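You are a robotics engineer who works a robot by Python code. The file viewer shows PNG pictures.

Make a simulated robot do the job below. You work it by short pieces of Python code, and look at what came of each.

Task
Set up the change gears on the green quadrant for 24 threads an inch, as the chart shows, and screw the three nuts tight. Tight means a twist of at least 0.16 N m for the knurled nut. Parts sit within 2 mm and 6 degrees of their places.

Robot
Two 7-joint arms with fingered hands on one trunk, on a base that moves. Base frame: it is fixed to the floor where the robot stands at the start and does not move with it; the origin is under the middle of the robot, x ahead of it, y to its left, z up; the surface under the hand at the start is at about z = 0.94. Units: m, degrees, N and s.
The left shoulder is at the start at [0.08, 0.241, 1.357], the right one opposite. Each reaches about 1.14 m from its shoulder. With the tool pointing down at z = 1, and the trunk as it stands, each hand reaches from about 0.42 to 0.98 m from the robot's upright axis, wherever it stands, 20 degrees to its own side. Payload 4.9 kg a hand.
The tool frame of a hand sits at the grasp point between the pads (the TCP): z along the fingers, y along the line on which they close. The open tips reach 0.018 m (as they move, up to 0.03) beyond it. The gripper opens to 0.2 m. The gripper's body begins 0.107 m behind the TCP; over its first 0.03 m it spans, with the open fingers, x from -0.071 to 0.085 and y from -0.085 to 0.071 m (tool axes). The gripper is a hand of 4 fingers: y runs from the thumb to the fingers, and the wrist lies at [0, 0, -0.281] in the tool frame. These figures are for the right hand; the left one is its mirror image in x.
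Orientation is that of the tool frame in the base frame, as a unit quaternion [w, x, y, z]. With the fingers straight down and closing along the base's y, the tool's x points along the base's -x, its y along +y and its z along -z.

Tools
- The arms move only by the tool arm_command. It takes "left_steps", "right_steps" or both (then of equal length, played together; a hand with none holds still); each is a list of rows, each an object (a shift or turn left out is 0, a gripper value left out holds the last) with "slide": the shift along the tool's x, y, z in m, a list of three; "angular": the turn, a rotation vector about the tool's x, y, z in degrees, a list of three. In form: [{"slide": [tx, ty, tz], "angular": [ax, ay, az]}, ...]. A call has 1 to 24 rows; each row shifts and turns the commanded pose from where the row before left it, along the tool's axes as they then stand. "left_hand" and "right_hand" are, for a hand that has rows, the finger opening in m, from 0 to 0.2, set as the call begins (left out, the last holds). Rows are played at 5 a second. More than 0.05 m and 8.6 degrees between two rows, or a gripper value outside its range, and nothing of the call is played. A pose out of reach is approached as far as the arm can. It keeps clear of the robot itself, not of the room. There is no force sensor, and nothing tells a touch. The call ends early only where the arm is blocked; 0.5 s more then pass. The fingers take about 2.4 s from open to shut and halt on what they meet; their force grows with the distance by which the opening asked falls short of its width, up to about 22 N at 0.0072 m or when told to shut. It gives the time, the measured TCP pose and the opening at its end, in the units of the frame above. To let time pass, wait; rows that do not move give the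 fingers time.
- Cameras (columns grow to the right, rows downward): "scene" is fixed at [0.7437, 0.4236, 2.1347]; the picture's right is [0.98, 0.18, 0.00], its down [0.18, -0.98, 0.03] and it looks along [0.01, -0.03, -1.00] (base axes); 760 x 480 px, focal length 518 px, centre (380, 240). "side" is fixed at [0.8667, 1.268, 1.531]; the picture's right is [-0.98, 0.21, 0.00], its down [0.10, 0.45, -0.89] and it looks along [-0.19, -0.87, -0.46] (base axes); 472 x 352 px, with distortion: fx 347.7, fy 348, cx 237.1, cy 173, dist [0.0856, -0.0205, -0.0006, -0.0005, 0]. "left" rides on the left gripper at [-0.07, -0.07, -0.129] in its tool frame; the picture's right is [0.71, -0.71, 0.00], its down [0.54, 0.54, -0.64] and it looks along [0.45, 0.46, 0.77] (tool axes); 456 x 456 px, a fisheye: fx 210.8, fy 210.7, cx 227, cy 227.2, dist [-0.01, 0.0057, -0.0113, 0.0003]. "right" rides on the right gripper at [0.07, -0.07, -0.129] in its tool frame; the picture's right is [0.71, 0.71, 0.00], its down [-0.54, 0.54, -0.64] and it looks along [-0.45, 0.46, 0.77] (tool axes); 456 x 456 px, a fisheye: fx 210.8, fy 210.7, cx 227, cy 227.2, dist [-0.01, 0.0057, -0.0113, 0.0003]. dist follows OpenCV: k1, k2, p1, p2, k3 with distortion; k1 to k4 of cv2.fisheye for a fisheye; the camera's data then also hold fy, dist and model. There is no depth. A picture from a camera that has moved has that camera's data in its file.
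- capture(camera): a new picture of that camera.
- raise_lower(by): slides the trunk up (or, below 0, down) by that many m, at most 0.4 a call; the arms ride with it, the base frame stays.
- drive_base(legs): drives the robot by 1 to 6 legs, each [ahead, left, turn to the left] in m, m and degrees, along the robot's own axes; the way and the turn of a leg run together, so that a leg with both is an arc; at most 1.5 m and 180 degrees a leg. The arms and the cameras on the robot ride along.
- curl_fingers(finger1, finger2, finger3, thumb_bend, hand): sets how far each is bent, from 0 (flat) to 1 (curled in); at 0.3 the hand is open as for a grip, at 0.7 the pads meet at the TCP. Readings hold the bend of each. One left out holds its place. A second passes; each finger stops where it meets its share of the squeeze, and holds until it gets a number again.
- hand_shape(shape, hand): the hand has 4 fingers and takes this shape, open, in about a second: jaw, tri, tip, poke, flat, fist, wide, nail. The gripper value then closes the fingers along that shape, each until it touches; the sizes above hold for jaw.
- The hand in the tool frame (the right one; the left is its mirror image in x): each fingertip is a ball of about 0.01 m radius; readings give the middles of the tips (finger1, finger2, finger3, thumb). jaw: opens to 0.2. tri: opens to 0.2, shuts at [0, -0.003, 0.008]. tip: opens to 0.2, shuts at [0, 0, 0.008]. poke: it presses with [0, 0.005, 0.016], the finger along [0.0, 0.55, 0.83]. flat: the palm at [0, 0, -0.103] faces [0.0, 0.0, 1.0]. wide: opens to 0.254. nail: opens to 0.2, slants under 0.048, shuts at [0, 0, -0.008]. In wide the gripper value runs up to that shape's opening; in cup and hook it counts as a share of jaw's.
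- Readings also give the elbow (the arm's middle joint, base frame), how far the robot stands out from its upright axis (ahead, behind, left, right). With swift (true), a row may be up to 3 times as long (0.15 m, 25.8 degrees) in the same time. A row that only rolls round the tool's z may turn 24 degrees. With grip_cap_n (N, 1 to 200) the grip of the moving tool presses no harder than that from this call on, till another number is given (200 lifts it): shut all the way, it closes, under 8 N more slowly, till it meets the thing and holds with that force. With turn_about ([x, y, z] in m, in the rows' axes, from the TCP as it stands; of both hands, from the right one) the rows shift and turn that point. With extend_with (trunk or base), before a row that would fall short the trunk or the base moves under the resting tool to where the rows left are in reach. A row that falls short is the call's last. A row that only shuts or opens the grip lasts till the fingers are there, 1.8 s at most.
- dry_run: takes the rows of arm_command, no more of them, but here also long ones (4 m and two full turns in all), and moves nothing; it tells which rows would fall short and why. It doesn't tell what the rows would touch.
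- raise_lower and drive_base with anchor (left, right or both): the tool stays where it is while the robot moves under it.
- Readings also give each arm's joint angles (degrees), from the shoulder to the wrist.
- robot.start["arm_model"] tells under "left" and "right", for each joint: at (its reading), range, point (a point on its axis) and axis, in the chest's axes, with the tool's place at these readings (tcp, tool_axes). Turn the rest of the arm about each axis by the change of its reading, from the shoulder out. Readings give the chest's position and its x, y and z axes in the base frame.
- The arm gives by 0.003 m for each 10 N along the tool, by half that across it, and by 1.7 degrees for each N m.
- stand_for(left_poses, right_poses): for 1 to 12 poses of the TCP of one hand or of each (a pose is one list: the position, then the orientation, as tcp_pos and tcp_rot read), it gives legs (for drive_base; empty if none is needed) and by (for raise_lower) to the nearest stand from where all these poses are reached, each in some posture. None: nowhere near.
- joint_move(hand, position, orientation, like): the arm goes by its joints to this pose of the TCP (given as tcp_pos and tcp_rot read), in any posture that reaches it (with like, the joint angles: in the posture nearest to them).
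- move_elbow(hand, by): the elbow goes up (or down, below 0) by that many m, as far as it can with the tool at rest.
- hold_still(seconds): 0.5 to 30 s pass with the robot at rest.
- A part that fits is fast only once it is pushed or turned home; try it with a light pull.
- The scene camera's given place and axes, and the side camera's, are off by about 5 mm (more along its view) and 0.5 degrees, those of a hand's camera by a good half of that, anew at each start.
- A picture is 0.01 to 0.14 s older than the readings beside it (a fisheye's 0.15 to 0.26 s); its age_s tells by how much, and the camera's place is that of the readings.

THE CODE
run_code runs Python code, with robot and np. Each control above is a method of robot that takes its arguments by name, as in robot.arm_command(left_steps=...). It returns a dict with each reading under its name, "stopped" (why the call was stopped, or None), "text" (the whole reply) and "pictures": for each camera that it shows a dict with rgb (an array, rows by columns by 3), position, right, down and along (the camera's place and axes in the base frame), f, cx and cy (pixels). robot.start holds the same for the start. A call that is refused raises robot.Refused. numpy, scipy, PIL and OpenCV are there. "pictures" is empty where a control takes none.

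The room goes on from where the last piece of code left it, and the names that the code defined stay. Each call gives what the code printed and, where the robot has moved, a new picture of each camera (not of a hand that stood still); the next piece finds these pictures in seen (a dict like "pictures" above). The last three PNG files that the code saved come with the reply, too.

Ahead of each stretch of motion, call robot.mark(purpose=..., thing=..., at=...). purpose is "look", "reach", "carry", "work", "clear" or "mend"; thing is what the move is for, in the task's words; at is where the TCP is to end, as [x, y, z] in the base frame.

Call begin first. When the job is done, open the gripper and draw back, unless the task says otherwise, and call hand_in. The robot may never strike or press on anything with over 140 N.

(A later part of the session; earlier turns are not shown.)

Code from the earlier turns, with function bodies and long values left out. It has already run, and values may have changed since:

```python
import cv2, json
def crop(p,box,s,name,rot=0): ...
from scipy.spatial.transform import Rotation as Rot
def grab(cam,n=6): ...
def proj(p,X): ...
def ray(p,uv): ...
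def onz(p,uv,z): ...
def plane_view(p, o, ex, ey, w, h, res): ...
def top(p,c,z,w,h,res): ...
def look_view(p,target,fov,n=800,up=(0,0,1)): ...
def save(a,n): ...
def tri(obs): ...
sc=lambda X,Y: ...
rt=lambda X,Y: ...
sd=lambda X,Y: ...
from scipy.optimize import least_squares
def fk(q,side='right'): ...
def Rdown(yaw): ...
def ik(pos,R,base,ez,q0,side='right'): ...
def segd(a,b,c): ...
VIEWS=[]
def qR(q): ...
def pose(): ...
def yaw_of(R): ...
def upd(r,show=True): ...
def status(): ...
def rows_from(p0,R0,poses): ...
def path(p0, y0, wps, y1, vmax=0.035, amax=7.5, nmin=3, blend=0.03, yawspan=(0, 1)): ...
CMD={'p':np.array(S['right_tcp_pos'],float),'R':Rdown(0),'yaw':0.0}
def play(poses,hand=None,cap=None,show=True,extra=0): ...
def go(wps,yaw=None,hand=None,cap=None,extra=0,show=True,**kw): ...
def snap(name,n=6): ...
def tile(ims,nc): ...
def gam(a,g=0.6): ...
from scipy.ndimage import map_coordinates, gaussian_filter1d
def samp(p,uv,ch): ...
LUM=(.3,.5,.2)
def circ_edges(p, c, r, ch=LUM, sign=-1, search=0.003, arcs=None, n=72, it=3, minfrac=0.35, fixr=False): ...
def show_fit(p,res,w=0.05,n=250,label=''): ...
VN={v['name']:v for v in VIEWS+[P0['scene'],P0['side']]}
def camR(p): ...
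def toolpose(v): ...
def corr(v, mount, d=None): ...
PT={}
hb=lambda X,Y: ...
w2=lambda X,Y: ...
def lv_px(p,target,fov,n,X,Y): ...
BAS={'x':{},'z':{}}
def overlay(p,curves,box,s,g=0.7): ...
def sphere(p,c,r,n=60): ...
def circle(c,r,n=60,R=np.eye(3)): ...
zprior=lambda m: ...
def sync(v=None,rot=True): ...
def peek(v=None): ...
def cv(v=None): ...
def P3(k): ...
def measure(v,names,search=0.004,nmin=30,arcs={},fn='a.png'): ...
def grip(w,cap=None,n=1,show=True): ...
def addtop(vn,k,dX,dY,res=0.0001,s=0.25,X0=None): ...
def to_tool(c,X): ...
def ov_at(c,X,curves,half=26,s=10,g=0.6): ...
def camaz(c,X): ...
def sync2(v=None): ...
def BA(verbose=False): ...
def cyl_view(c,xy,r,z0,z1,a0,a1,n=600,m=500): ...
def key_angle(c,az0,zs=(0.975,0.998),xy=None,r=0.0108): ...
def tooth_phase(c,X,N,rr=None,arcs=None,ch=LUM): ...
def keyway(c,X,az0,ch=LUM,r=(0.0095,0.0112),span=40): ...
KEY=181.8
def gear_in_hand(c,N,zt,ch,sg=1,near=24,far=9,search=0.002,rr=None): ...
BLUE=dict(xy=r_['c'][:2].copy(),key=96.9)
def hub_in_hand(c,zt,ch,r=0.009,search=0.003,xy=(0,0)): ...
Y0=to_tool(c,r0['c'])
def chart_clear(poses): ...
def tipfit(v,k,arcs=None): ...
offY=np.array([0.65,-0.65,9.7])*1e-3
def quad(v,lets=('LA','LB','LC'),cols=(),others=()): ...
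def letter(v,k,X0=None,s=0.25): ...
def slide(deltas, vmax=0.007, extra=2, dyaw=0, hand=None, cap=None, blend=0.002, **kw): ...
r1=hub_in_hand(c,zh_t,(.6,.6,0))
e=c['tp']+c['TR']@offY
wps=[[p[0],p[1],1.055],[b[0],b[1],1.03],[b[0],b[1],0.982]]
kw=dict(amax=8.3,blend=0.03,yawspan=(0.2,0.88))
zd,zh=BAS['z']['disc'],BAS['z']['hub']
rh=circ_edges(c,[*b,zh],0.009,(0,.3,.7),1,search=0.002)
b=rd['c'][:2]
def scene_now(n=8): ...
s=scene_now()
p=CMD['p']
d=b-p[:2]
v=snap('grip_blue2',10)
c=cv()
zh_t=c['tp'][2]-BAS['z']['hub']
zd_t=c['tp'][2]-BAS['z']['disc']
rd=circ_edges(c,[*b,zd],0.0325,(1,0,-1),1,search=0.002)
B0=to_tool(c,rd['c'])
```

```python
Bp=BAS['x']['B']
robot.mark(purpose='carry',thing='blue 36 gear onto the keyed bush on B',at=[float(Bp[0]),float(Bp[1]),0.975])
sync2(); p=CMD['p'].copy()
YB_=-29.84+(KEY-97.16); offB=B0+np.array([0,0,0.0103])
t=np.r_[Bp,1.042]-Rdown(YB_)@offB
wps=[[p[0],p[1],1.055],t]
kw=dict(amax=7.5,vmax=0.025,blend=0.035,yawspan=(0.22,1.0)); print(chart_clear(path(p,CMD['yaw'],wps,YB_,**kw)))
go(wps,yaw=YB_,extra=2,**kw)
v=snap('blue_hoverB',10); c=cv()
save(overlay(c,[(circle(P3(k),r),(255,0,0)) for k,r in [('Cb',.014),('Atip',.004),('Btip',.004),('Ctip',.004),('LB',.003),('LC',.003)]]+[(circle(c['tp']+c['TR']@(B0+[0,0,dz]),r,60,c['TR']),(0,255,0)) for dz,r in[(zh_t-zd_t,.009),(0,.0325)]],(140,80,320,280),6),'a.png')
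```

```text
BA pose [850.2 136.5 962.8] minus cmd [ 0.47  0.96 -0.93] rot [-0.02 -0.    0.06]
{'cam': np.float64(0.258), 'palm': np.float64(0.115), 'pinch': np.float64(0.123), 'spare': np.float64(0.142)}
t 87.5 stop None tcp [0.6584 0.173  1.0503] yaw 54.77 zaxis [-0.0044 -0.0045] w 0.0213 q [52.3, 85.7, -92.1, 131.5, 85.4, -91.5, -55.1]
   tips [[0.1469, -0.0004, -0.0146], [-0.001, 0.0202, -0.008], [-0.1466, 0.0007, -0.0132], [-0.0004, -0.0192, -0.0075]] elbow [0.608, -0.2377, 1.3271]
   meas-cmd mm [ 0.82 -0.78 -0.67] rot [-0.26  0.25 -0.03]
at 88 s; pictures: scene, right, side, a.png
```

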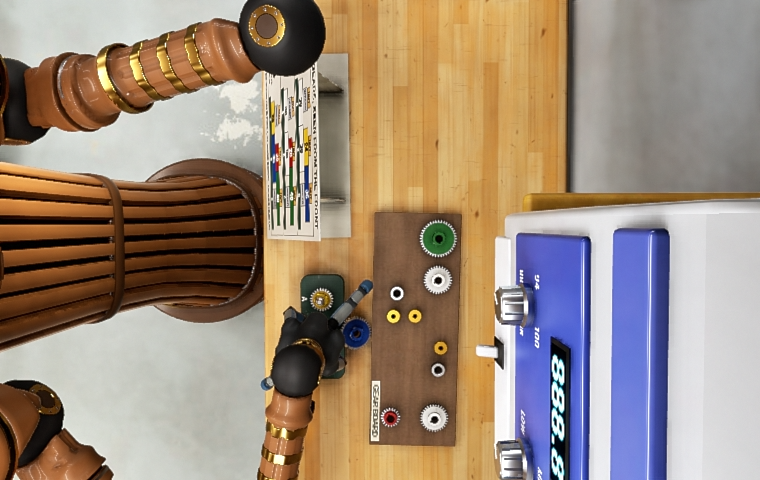

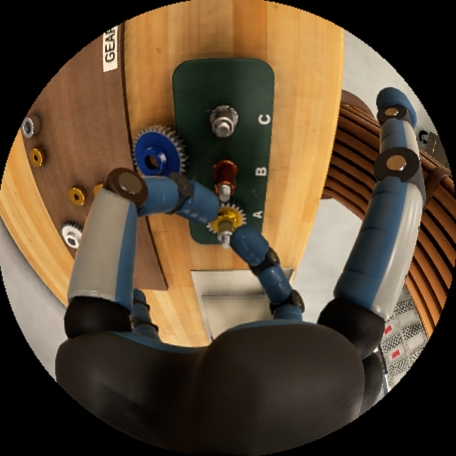

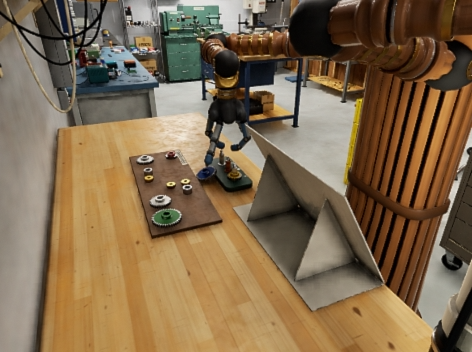

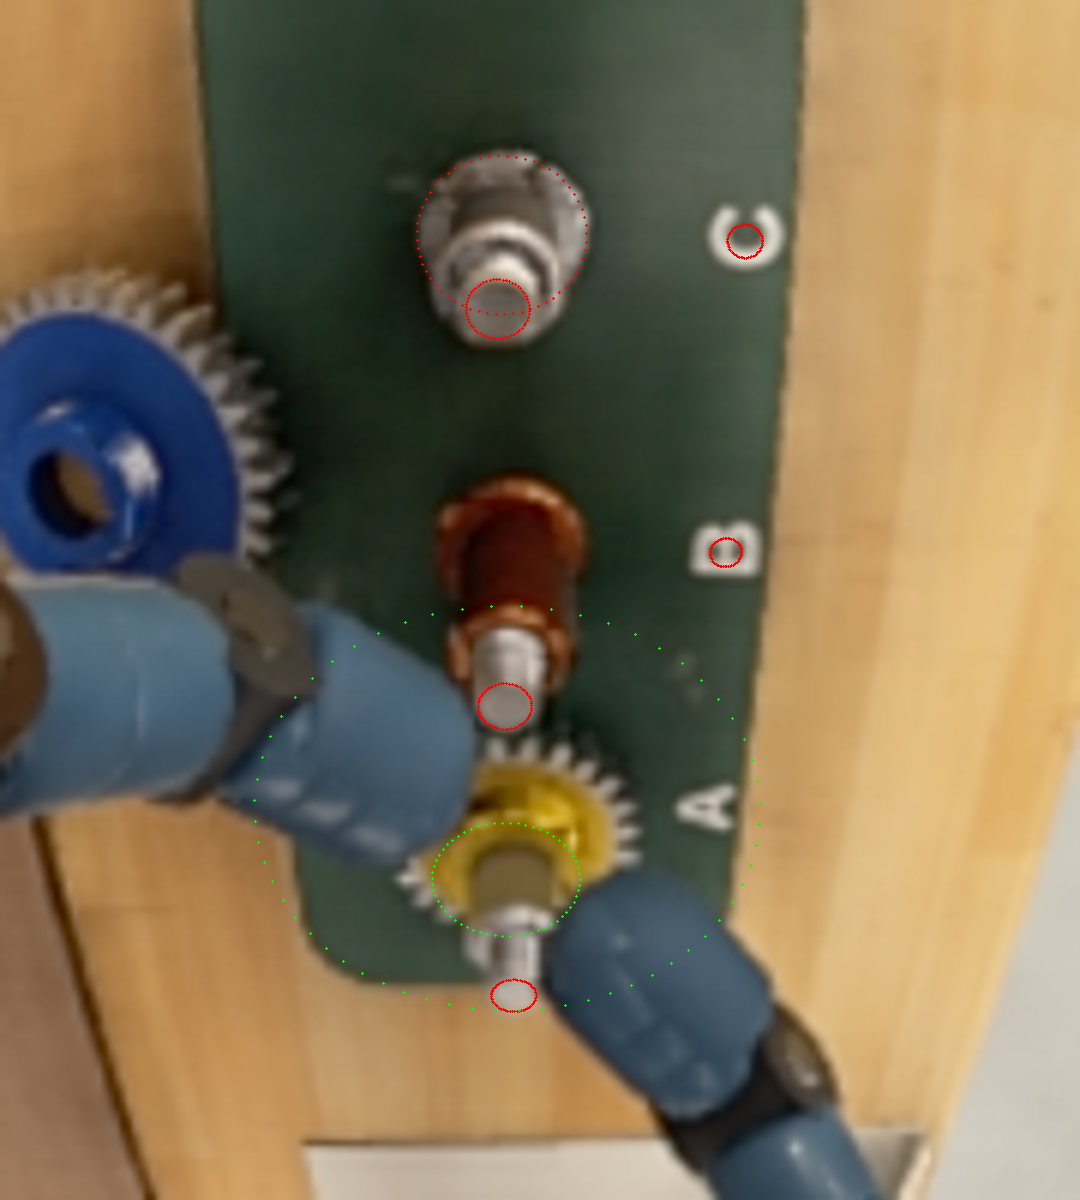

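```python
v=VIEWS[-1]; c=quad(v,cols=('Cb',),others=('n3','n2'))
s=scene_now(); sd_=grab('side',8); sd_['name']='side_now'; sd_=corr(sd_,BAS['side'])
X0,e=tri([(c,np.array([140+70/6,80+493/6])),(s,np.array([355,332.]))]); print(X0,e)
save(gam(tile([look_view(c,X0,0.13,650),top(s,X0,X0[2],0.13,0.13,0.0002),look_view(sd_,X0,0.2,650),top(c,P3('Btip'),1.0,0.05,0.05,0.05/650)],2),0.7),'a.png')
```

```text
Cb d [-0.2 -0.7] r 13.8 38 0.22 True
n3 d [-2.4 -0.1] r 14.3 42 0.19 True
n2 d [-1.3 -0.6] r 14.6 39 0.27 True
mount mm [ 1.14  0.11 -0.27] deg [-0.15 -0.03 -0.43] sd [0.38 0.38 0.49] [0.06 0.06 0.09] rms 0.47
  nail_blue [ 0.78 -0.61 -0.6 ] [ 0.01 -0.02 -0.04]
  grip_blue2 [-1.01  0.07  0.27] [-0.01 -0.03  0.  ]
  blue_hoverB [0.33 0.26 0.3 ] [-0.01 -0.05 -0.03]
[0.73732824 0.17078298 0.97243604] [array([1.92, 0.97]), array([0.86, 0.64])]
at 88 s; pictures: a.png
```

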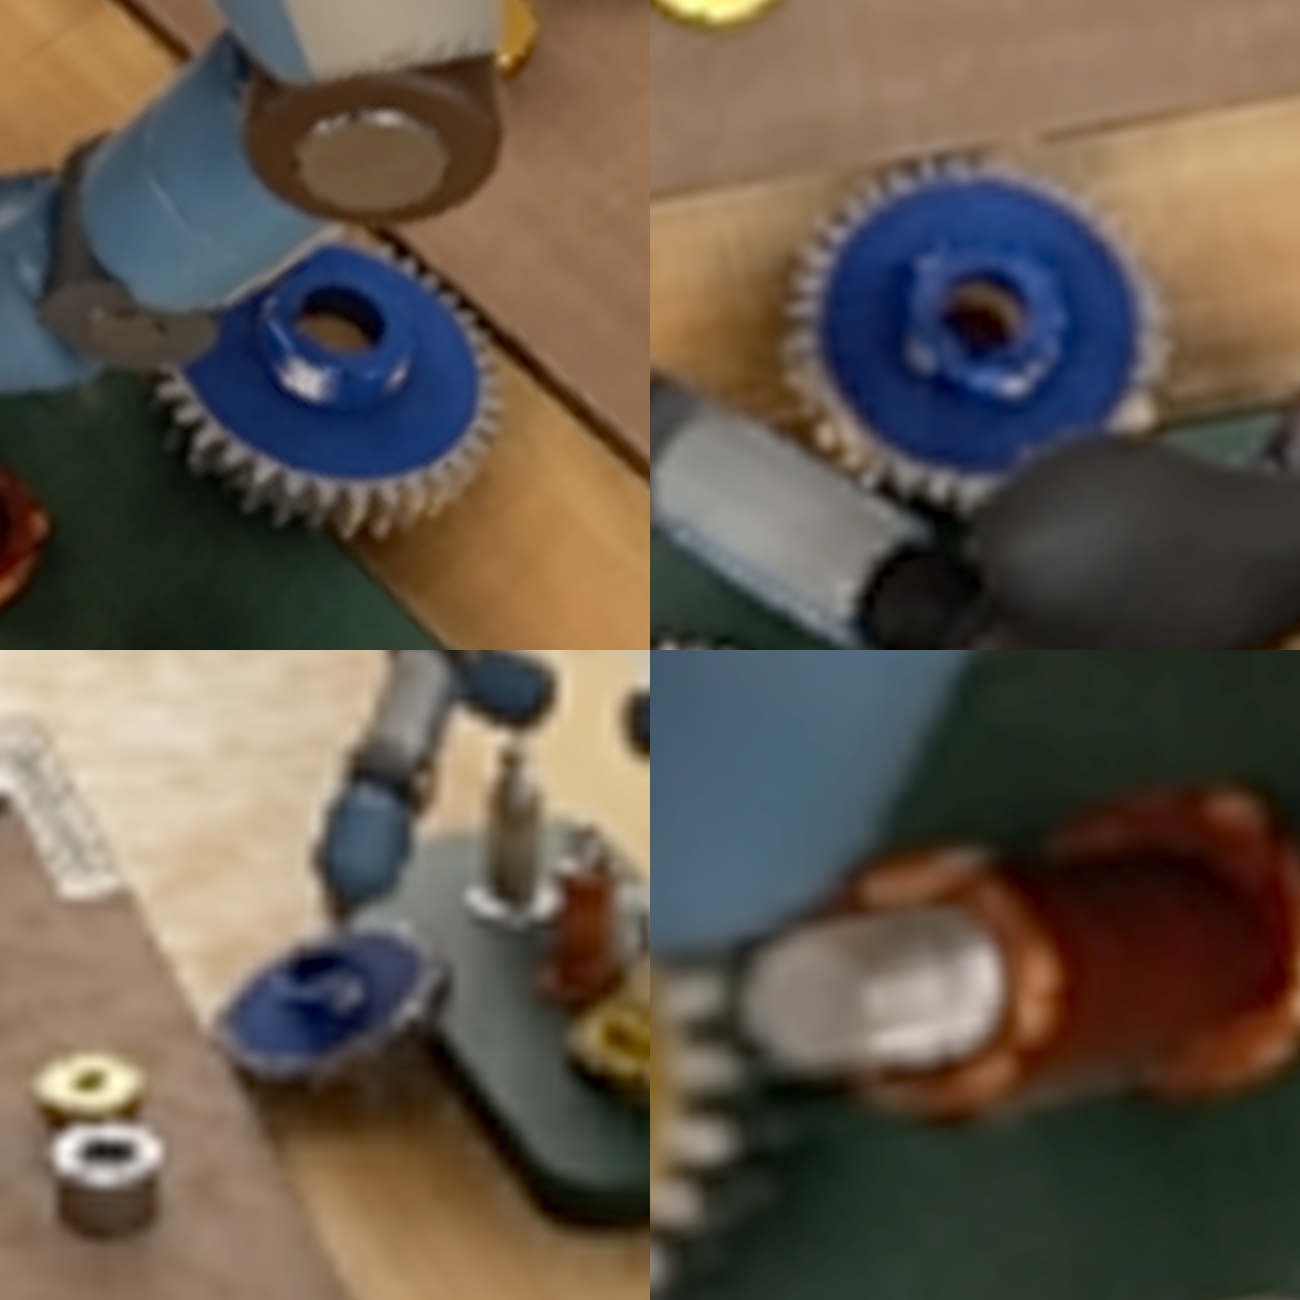

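```python
def frame(tx,ty): return Rot.from_rotvec([tx,ty,0]).as_matrix()
def edges3(p,c0,R,r,ch,sign,search,arcs=None,n=120,minfrac=0.4):
    th=np.linspace(0,360,n,endpoint=False)
    if arcs is not None:
        m=np.zeros(n,bool)
        for a,b_ in arcs: m|=((th-a)%360)<=(b_-a)
        th=th[m]
    D=np.stack([np.cos(np.radians(th)),np.sin(np.radians(th)),0*th],-1)@R.T
    t=np.linspace(-search,search,61); X=c0+D[:,None]*(r+t)[None,:,None]
    I=samp(p,proj(p,X),ch); g_=sign*np.gradient(gaussian_filter1d(I,1.5,axis=1,mode='nearest'),axis=1)
    j=g_.argmax(1); gm=g_.max(1); ok=(j>1)&(j<59)&(gm>minfrac*np.percentile(gm,80))
    return proj(p,(c0+D*(r+t[j])[:,None])[ok])
def fit3(x0,items,searches=(0.005,0.003,0.0015,0.0012),prior=None):
    # x: centre of the disc top, two tilts; items: (cam, dz, r, ch, sign, arcs)
    x=np.array(x0,float)
    for sr_ in searches:
        R=frame(*x[3:]); E=[(p,dz,r,ray(p,edges3(p,x[:3]+R[:,2]*dz,R,r,ch,sg,sr_,arcs))) for p,dz,r,ch,sg,arcs in items]
        def f(x):
            R=frame(*x[3:]); n=R[:,2]; out=[]
            for p,dz,r,d in E:
                c0=x[:3]+n*dz; t=((c0-p['position'])@n)/(d@n); out.append((np.linalg.norm(p['position']+d*t[:,None]-c0,axis=1)-r)*1e3)
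            if prior: out.append(prior(x))
            return np.concatenate(out)
        o=least_squares(f,x,loss='cauchy',f_scale=0.3,x_scale=[1e-3]*3+[0.02]*2); x=o.x
    print('fit',np.round(x[:3]*1e3,2),'tilt',np.round(np.degrees(x[3:]),2),'inl',(np.abs(o.fun)<.6).sum(),'/',len(o.fun),'rms',np.round(np.median(np.abs(o.fun)),2))
    return x
xb=fit3([0.736,0.168,0.964,-0.05,0.29],[(c,0,0.0324,(1,0,-1),1,[(160,400)]),(s,0,0.0320,(1,0,-1),1,[(-110,190)])])
Rb=frame(*xb[3:]); print(Rb[:,2])
cur=lambda:[(circle(xb[:3]+Rb[:,2]*dz,r,60,Rb),(255,0,0)) for dz,r in[(0,.0324),(0.01,.009),(0.01,.015),(-0.01,0.038)]]
save(tile([ov_at(c,xb[:3],cur(),45,7),ov_at(s,xb[:3],cur(),22,14),ov_at(sd_,xb[:3],cur(),21,15)],2),'a.png')
print('lowest/highest bottom rim z',circle(xb[:3]-Rb[:,2]*.01,.038,360,Rb)[:,2].min(),circle(xb[:3]-Rb[:,2]*.01,.038,360,Rb)[:,2].max())
```

```text
fit [737.38 168.57 965.24] tilt [-3.96 20.83] inl 164 / 178 rms 0.18
[0.35536362 0.06756271 0.93228321]
lowest/highest bottom rim z 0.942168463393639 0.9696596514694275
at 88 s; pictures: a.png
```

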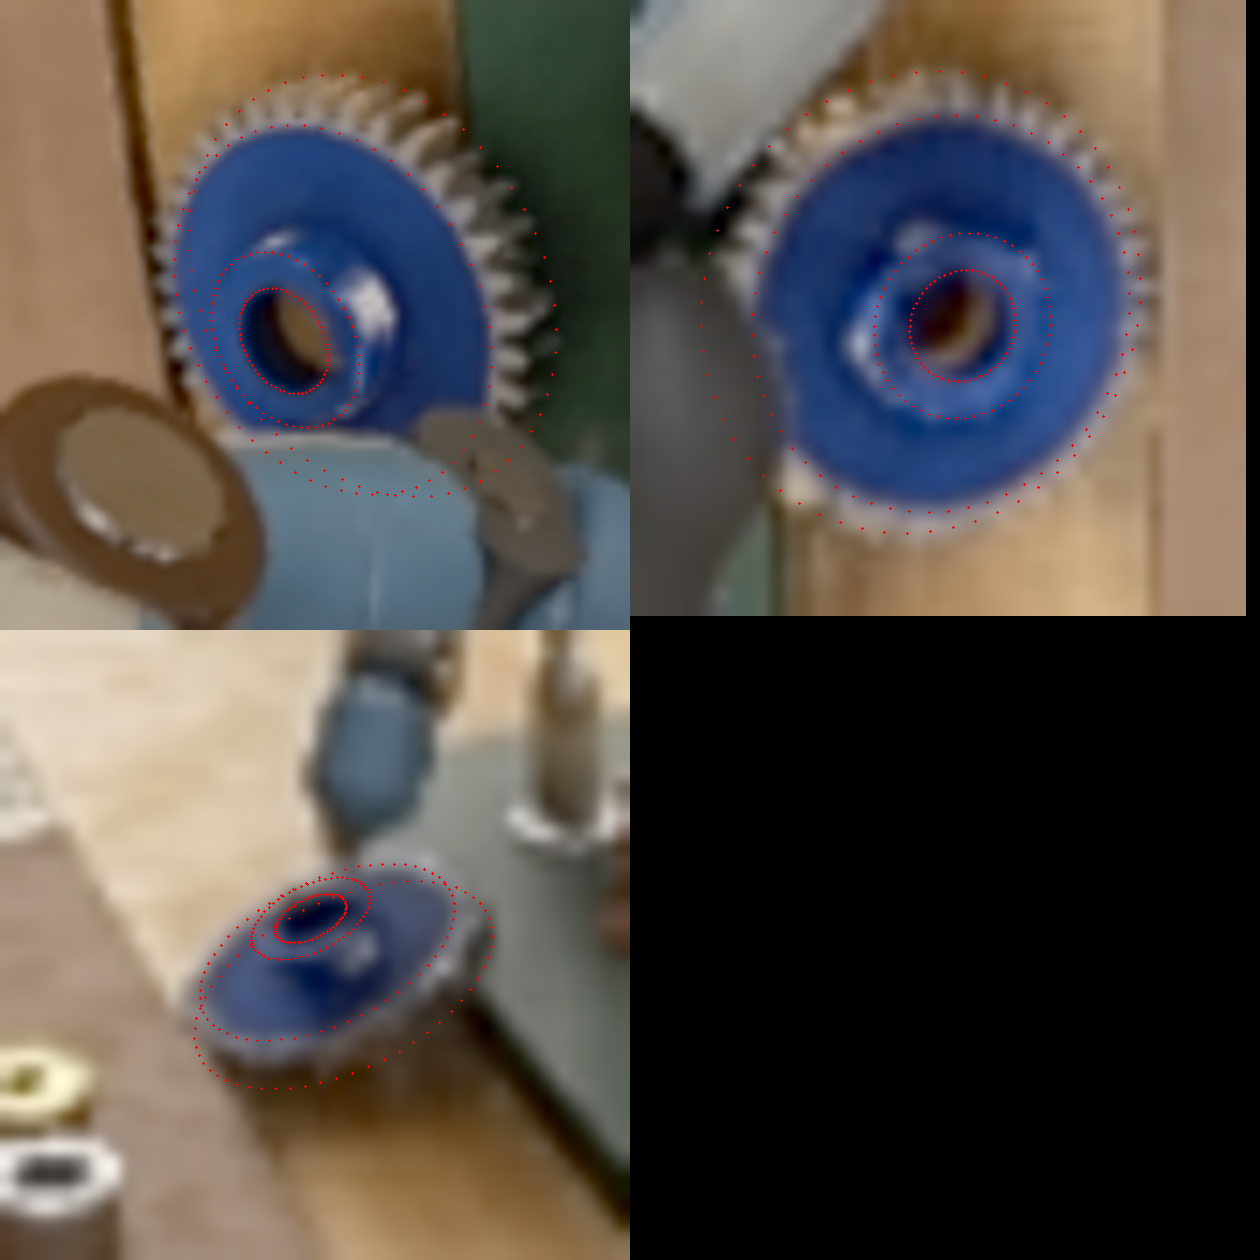

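```python
c2=grab('right',20); c2.update({k:c[k] for k in('position','right','down','along')}); s=scene_now(20)
hubc=xb[:3]+Rb[:,2]*0.0098
ims=[gam(plane_view(p_,hubc,-Rb[:,1],-Rb[:,0],0.04,0.04,0.04/600),0.5) for p_ in (c2,s)]
ims+=[gam(plane_view(p_,xb[:3],-Rb[:,1],-Rb[:,0],0.09,0.09,0.09/600),0.7) for p_ in (c2,s)]
save(tile(ims,2),'a.png')
def phase3(p,c0,R,N,arcs):
    A=np.linspace(0,360,N*24,endpoint=False); m=np.zeros(len(A),bool)
    for a,b_ in arcs: m|=((A-a)%360)<=(b_-a)
    rr=N*0.001+0.0003
    Xs=c0+(np.stack([np.cos(np.radians(A)),np.sin(np.radians(A)),0*A],1)@R.T)[:,None]*np.linspace(rr-.0008,rr+.0008,5)[None,:,None]
    I=samp(p,proj(p,Xs),LUM).mean(1); I=I-gaussian_filter1d(I,24,mode='wrap'); z=(I*np.exp(1j*N*np.radians(A)))[m].mean()
    return round(float((np.degrees(np.angle(z))/N)%(360/N)),2),round(float(abs(z)),1)
print(phase3(c2,xb[:3],Rb,36,[(170,390)]),phase3(s,xb[:3],Rb,36,[(-100,180)]))
```

```text
(3.35, 10.5) (3.8, 3.7)
at 88 s; pictures: a.png
```

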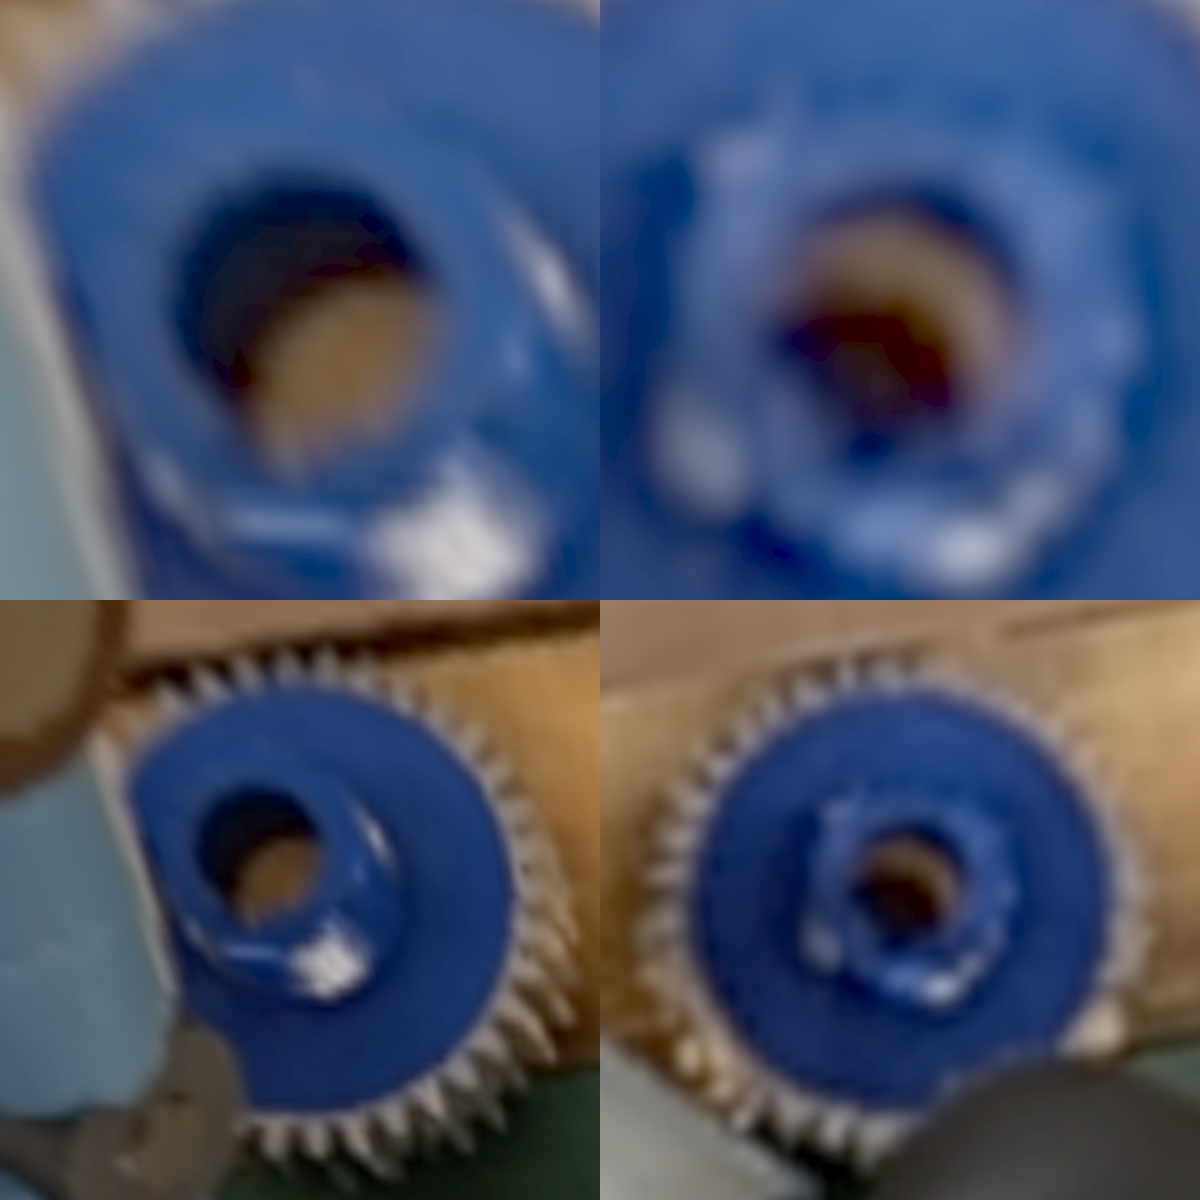

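```python
from scipy.spatial.transform import Slerp
def path6(p0,R0,wps,R1,span=(0,1),**kw):
    ang=np.degrees(Rot.from_matrix(R1@R0.T).magnitude()); sl=Slerp([0,1],Rot.from_matrix([R0,R1]))
    pp=path(p0,0,wps,max(ang,1e-6),yawspan=span,**kw)
    return [(q,sl(min(1,y/max(ang,1e-6))).as_matrix()) for q,y in pp]
def go6(wps,R1,hand=None,cap=None,extra=0,**kw):
    if np.ndim(wps[0])==0: wps=[wps]
    r=play(path6(CMD['p'],CMD['R'],wps,R1,**kw),hand,cap,True,extra); CMD['yaw']+=((yaw_of(R1)-CMD['yaw']+180)%360-180); return r
sync2(VN['blue_hoverB'])
Rg=Rb@Rdown(101); n=Rb[:,2]
robot.mark(purpose='mend',thing='blue 36 gear, dropped beside the quadrant',at=[float(x) for x in xb[:3]])
go6([xb[:3]+n*0.075,xb[:3]+n*0.020],Rg,hand=0.037,extra=2,span=(0,0.7),vmax=0.02,amax=7,blend=0.025)
v=snap('nail_blue_t',12); c=cv()
save(overlay(c,cur()+[(circle(P3(k),r),(0,255,0)) for k,r in [('Cb',.014),('Atip',.004),('Btip',.004),('Ctip',.004),('n1',.015),('n2',.015),('n3',.015),('sp2',.015),('redH',.009)]],(30,30,430,330),3.5),'a.png')
```

```text
BA pose [ 657.6  173.2 1051.1] minus cmd [ 0.03 -0.57  0.15] rot [-0.3   0.32 -0.06]
t 90.6 stop None tcp [0.7449 0.1703 0.9835] yaw 101.05 zaxis [-0.3538 -0.0678] w 0.0368 q [43.2, 80.1, -95.0, 99.3, 96.8, -98.3, -123.0]
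   tips [[0.1459, -0.0001, -0.013], [-0.0002, 0.0281, -0.0079], [-0.1466, 0.0007, -0.0132], [-0.0001, -0.0278, -0.0081]] elbow [0.6431, -0.1733, 1.2794]
   meas-cmd mm [ 0.41  0.38 -0.38] rot [ 0.01 -0.09  0.06]
at 91 s; pictures: scene, right, side, a.png
```

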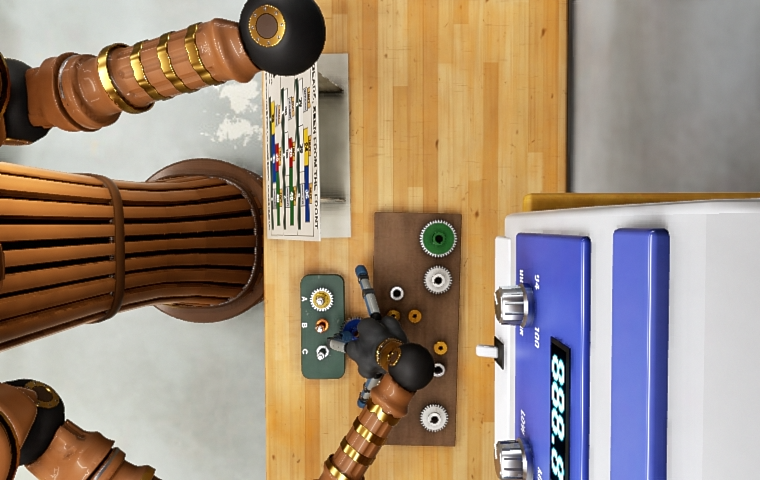

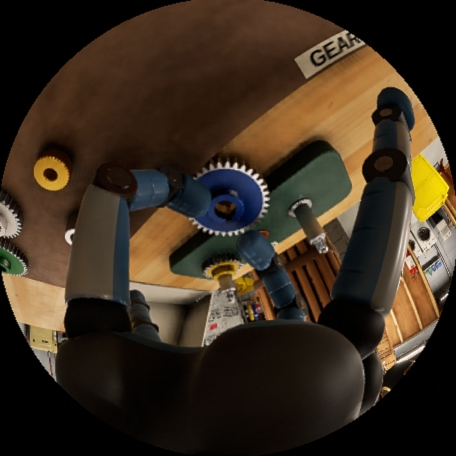

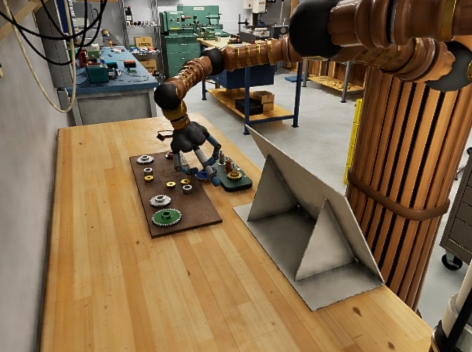

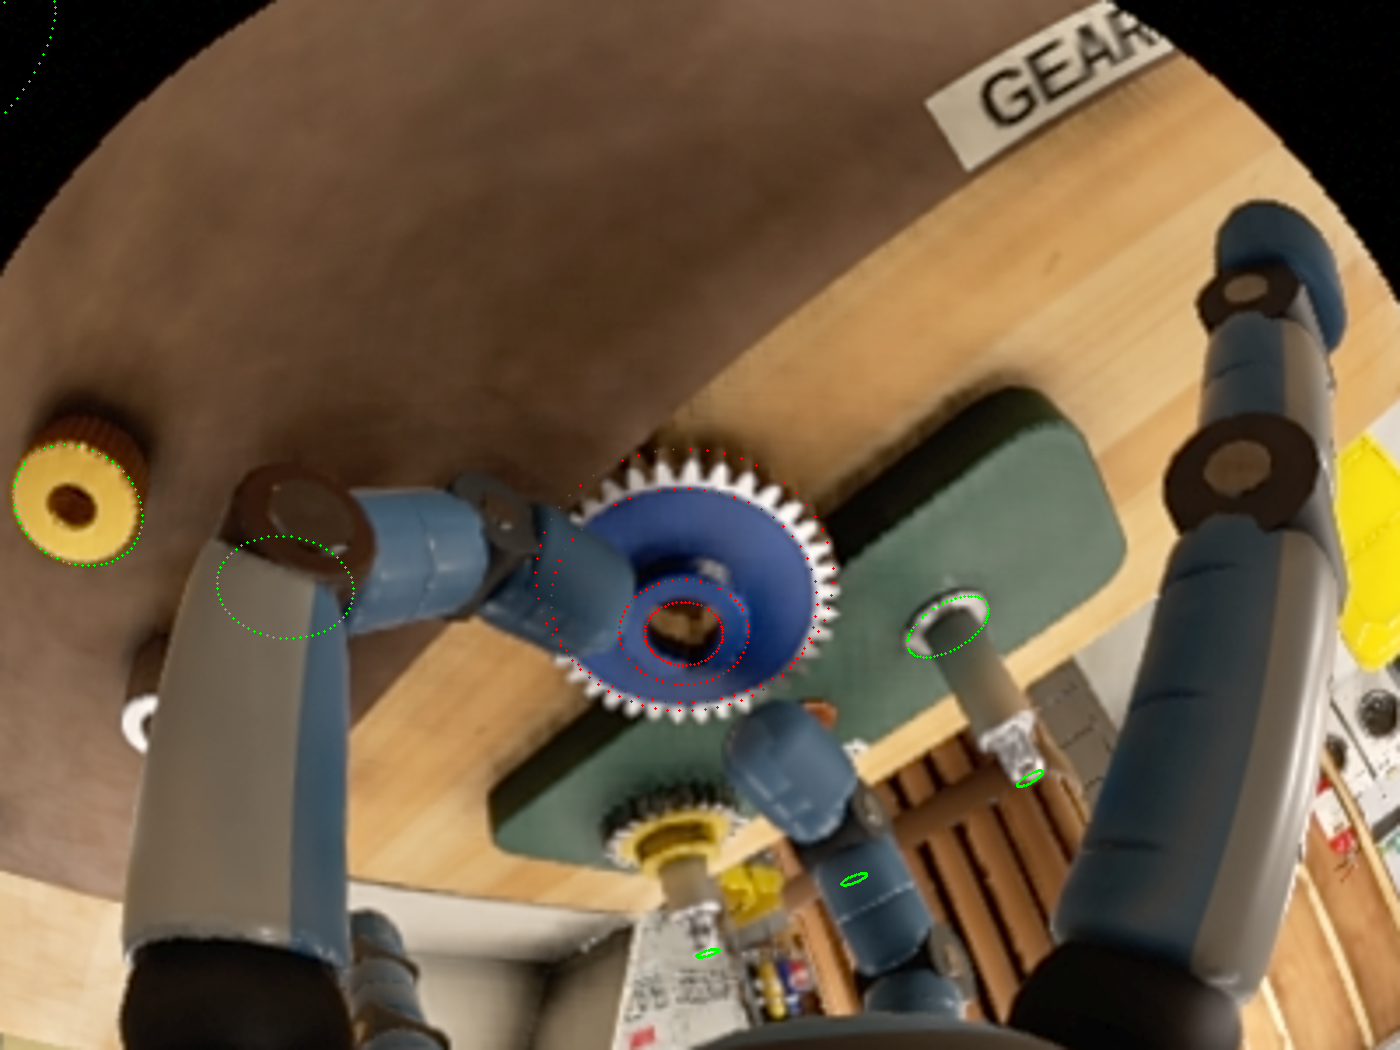

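```python
measure(v,['n2','Cb'],search=0.003,fn=None,nmin=25,arcs={'Cb':[(-130,100)]})
PT[v['name'],'Ctip']=(np.array([30+1027/3.5-.5,30+776/3.5-.5]),0.6);PT[v['name'],'Atip']=(np.array([30+706/3.5-.5,30+951/3.5-.5]),0.6)
BA(); c=cv(); sync2(); h=cv(VN['blue_hoverB'])
xb=fit3(xb,[(c,0,0.0324,(1,0,-1),1,[(60,150),(200,345)]),(c,0.0098,0.0091,(0,0,1),1,None),(h,0,0.0324,(1,0,-1),1,[(160,400)]),(s,0,0.0320,(1,0,-1),1,[(-110,190)])],searches=(0.002,0.0015,0.0012))
Rb=frame(*xb[3:]); n=Rb[:,2]; print('in tool',np.round(to_tool(c,xb[:3])*1e3,2),np.round(n@c['TR'],3),phase3(c,xb[:3],Rb,36,[(70,150),(200,340)]))
d=xb[:3]-c['tp']
slide([d+n*0.012,d-n*0.0008],vmax=0.005,blend=0.004,extra=0)
grip(0.0,200,1); upd(robot.hold_still(seconds=1.0))
v=snap('grip_blue3',10); c=cv()
def tool_fit(c,x0,N,ch,sg,chh,arcs=None):
    # gear pose in the tool frame, from the disc edge and the bore
    t=dict(c); R=c['TR']; F_=np.diag([-1.,1,-1])
    t['position']=F_@((c['position']-c['tp'])@R)
    for k in('right','down','along'): t[k]=F_@(c[k]@R)
    return t
def inhand(c,x0,N,ch,sg,chh,arcs=[(120,235),(310,420)],searches=(0.002,0.0015,0.0012),prior=None):
    t=tool_fit(c,x0,N,ch,sg,chh)
    x=fit3(x0,[(t,0,N*0.001-0.0036,ch,sg,arcs),(t,0.0098,0.0091,chh,1,None)],searches,prior); return x,t
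def show_inhand(t,x,N,fn='a.png'):
    R=frame(*x[3:]); save(overlay(t,[(circle(x[:3]+R[:,2]*dz,r,70,R),(255,0,0)) for dz,r in[(0,N*.001-.0036),(.0098,.0091)]],(160,150,300,280),8,0.6),fn)
ARC=[(110,235),(305,425)]
xg,t=inhand(c,[0,0,0.001,0,0],36,(1,0,-1),1,(0,0,1),ARC); print(phase3(t,xg[:3],frame(*xg[3:]),36,ARC)); show_inhand(t,xg,36,'b.png')
slide([0,0,0.012],vmax=0.004,extra=4)
v=snap('lift_blue3',10); xl,t=inhand(cv(),xg,36,(1,0,-1),1,(0,0,1),ARC); print(phase3(t,xl[:3],frame(*xl[3:]),36,ARC)); show_inhand(t,xg,36,'a.png')
```

```text
n2 d [ 1.  -0.4] r 14.7 70 0.27 True
Cb d [1.8 0. ] r 13.8 36 0.29 True
mount mm [ 1.14  0.18 -0.19] deg [-0.15 -0.04 -0.43] sd [0.36 0.38 0.49] [0.05 0.06 0.09] rms 0.47
  grip_blue2 [-0.98  0.02  0.25] [-0.01 -0.03  0.  ]
  blue_hoverB [0.43 0.23 0.27] [-0.01 -0.06 -0.03]
  nail_blue_t [-0.76 -0.09  0.52] [0.   0.01 0.01]
BA pose [743.5 169.6 984.1] minus cmd [-0.97 -0.37  0.25] rot [-0.1  -0.02 -0.04]
fit [737.29 168.38 965.02] tilt [-4.57 20.21] inl 330 / 360 rms 0.24
in tool [-0.03 -1.   20.11] [-0.011  0.009 -1.   ] (3.67, 37.9)
t 92.3 stop None tcp [0.7386 0.1686 0.9671] yaw 100.98 zaxis [-0.3444 -0.068 ] w 0.0367 q [43.7, 79.5, -96.6, 100.1, 95.4, -96.6, -122.9]
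   tips [[0.1459, -0.0001, -0.013], [-0.0002, 0.0281, -0.0079], [-0.1466, 0.0007, -0.0132], [0.0001, -0.0281, -0.0091]] elbow [0.6384, -0.1823, 1.2729]
   meas-cmd mm [1.59 0.29 2.83] rot [ 0.07 -0.65  0.04]
t 93.6 stop None tcp [0.7382 0.1684 0.966 ] yaw 100.83 zaxis [-0.3509 -0.0695] w 0.0262 q [43.6, 79.3, -96.7, 99.9, 95.7, -96.8, -122.9]
   tips [[0.1305, 0.0001, -0.0003], [0.0008, 0.0229, -0.0084], [-0.1343, 0.0002, -0.0035], [0.0009, -0.0219, -0.0085]] elbow [0.6397, -0.1815, 1.2727]
t 94.6 stop None tcp [0.7382 0.1684 0.966 ] yaw 100.83 zaxis [-0.3509 -0.0695] w 0.0262 q [43.6, 79.3, -96.7, 99.9, 95.7, -96.8, -122.9]
   tips [[0.1279, -0.0007, 0.0004], [0.0008, 0.0229, -0.0084], [-0.119, 0.0, 0.0046], [0.0009, -0.0219, -0.0085]] elbow [0.6397, -0.1815, 1.2727]
fit [ 0.85  0.62 -1.89] tilt [-1.03 -0.29] inl 162 / 177 rms 0.12
(2.43, 37.2)
t 96.7 stop None tcp [0.7385 0.1696 0.9754] yaw 101.05 zaxis [-0.3538 -0.0678] w 0.0234 q [43.7, 79.8, -95.9, 100.2, 96.4, -97.5, -122.5]
   tips [[0.1279, -0.0007, 0.0004], [-0.0003, 0.0221, -0.0083], [-0.1155, 0.0002, 0.0071], [0.0, -0.0209, -0.0083]] elbow [0.6385, -0.1781, 1.2757]
   meas-cmd mm [ 1.49  1.29 -0.87] rot [ 0.11 -0.07  0.1 ]
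fit [ 0.67  0.27 -6.42] tilt [-2.62 -0.6 ] inl 168 / 175 rms 0.12
(6.6, 37.0)
at 97 s; pictures: scene, right, side, b.png, a.png
```

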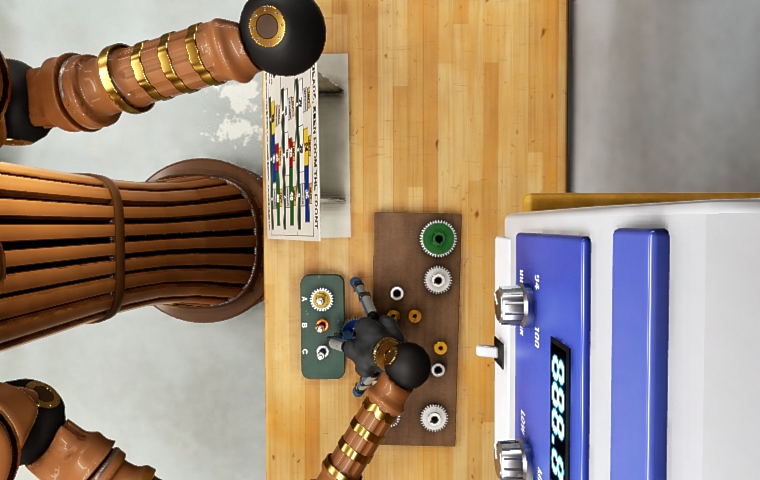

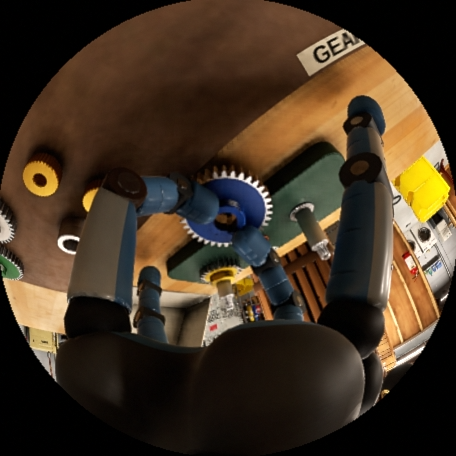

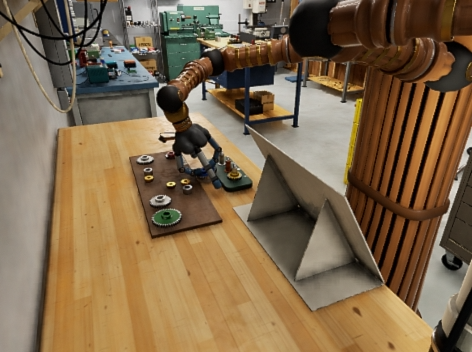

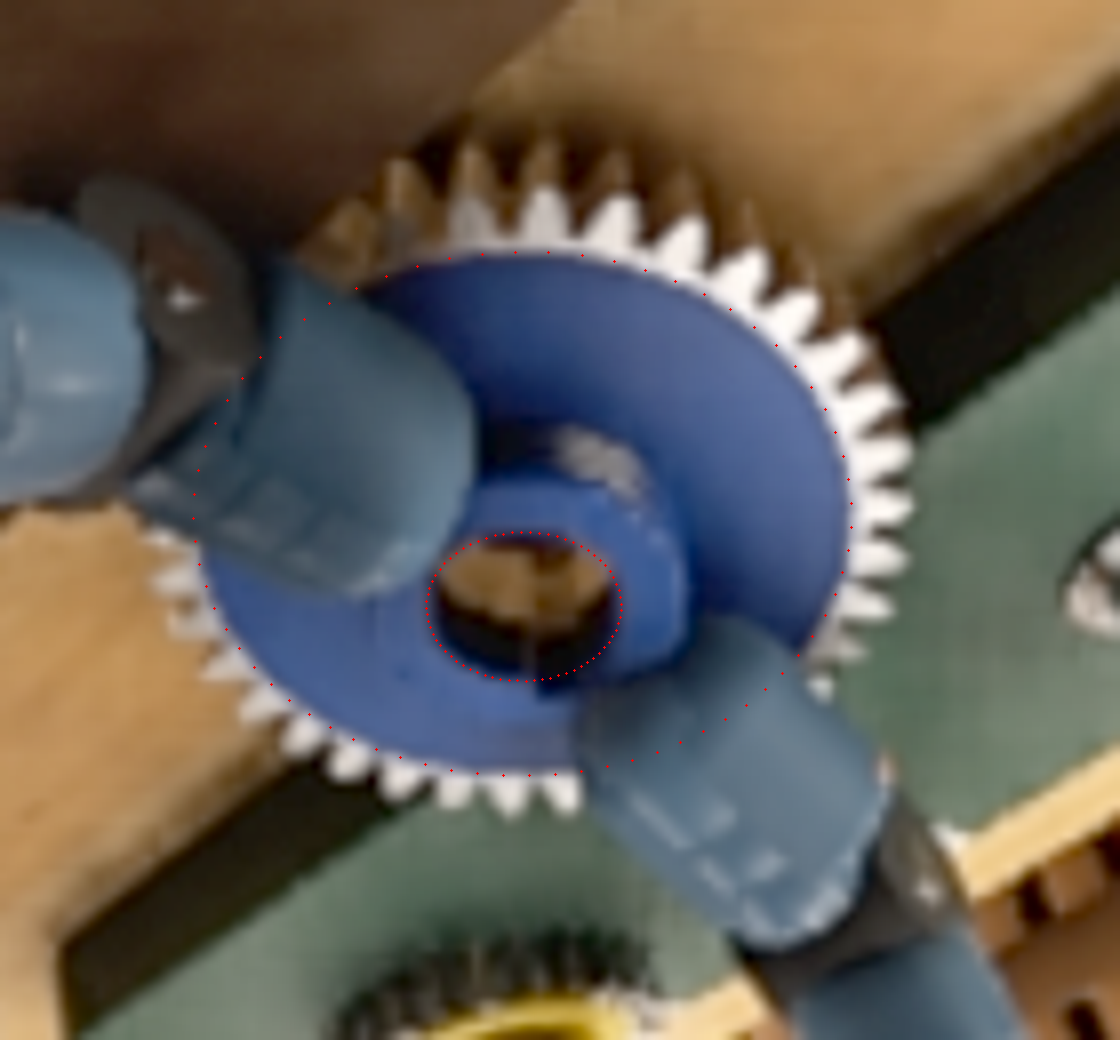

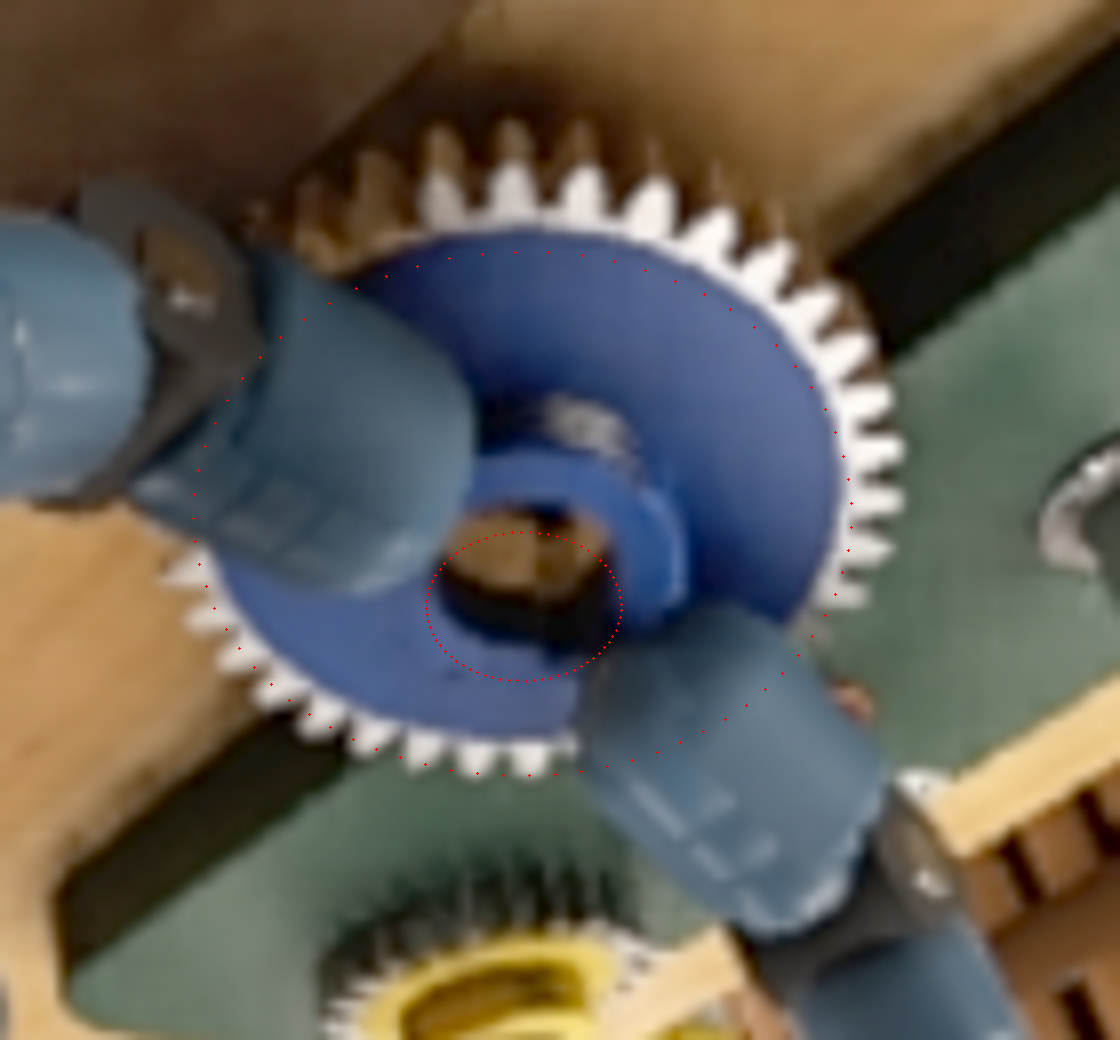

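```python
upd(robot.hold_still(seconds=1.5))
v=snap('lift_blue3b',10); xl2,t=inhand(cv(),xl,36,(1,0,-1),1,(0,0,1),ARC); print(phase3(t,xl2[:3],frame(*xl2[3:]),36,ARC))
measure(v,['n2','Cb'],search=0.003,fn=None,nmin=25,arcs={'Cb':[(-130,100)]}); BA(); c=cv()
F_=np.diag([-1.,1,-1])
def gear_world(c,x): return c['tp']+c['TR']@(F_@x[:3]), c['TR']@F_@frame(*x[3:])
gc,gR=gear_world(c,xl2); print(np.round(gc*1e3,1),np.round(xb[:3]*1e3,1),gR[:,2],np.round((c['tp']-CMD['p'])*1e3,2))
ims=[]
for vn in ['nail_low','grip_yellow3','grip_blue3','lift_blue3b']:
    cc=cv([w for w in VIEWS if w['name']==vn][0])
    im=plane_view(cc,cc['tp']+cc['TR']@np.array([0.011,-0.045,-0.02]),-cc['TR'][:,1],cc['TR'][:,2],0.09,0.09,0.00018)
    im=gam(im,0.55).copy()
    for xx in np.arange(0,0.09,0.01):
        for zz in np.arange(-0.06,0.025,0.01): cv2.circle(im,(int(xx/.00018),int((zz+.065)/.00018)),2,(255,255,0) if abs(zz)>1e-6 and abs(xx)>1e-6 else (255,0,0),-1)
    t_=cc['tips'][3]; cv2.circle(im,(int(-t_[1]/.00018),int((t_[2]+.065)/.00018)),int(0.01/.00018),(0,255,0),1); ims.append(im)
save(tile(ims,2),'a.png')
```

```text
t 98.2 stop None tcp [0.7384 0.1696 0.9754] yaw 101.05 zaxis [-0.3538 -0.0678] w 0.0234 q [43.7, 79.8, -95.9, 100.2, 96.4, -97.5, -122.5]
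   tips [[0.1279, -0.0007, 0.0004], [-0.0003, 0.0221, -0.0083], [-0.1155, 0.0002, 0.0071], [0.0, -0.0209, -0.0083]] elbow [0.6385, -0.1781, 1.2757]
fit [ 0.68  0.26 -6.39] tilt [-2.58 -0.56] inl 168 / 176 rms 0.12
(6.63, 37.2)
n2 d [0.9 0.3] r 14.6 65 0.25 True
Cb d [2.  0.4] r 13.6 40 0.24 True
mount mm [ 1.17  0.24 -0.11] deg [-0.16 -0.03 -0.43] sd [0.35 0.37 0.5 ] [0.05 0.06 0.09] rms 0.47
  blue_hoverB [0.53 0.24 0.28] [-0.01 -0.06 -0.03]
  nail_blue_t [-0.63 -0.01  0.48] [0.01 0.01 0.01]
  lift_blue3b [-0.76 -0.37  0.21] [-0.01  0.02 -0.01]
[735.2 169.1 969.9] [737.3 168.4 965. ] [0.31606639 0.05269011 0.94727282] [ 0.83  0.62 -0.53]
at 98 s; pictures: scene, side, a.png
```

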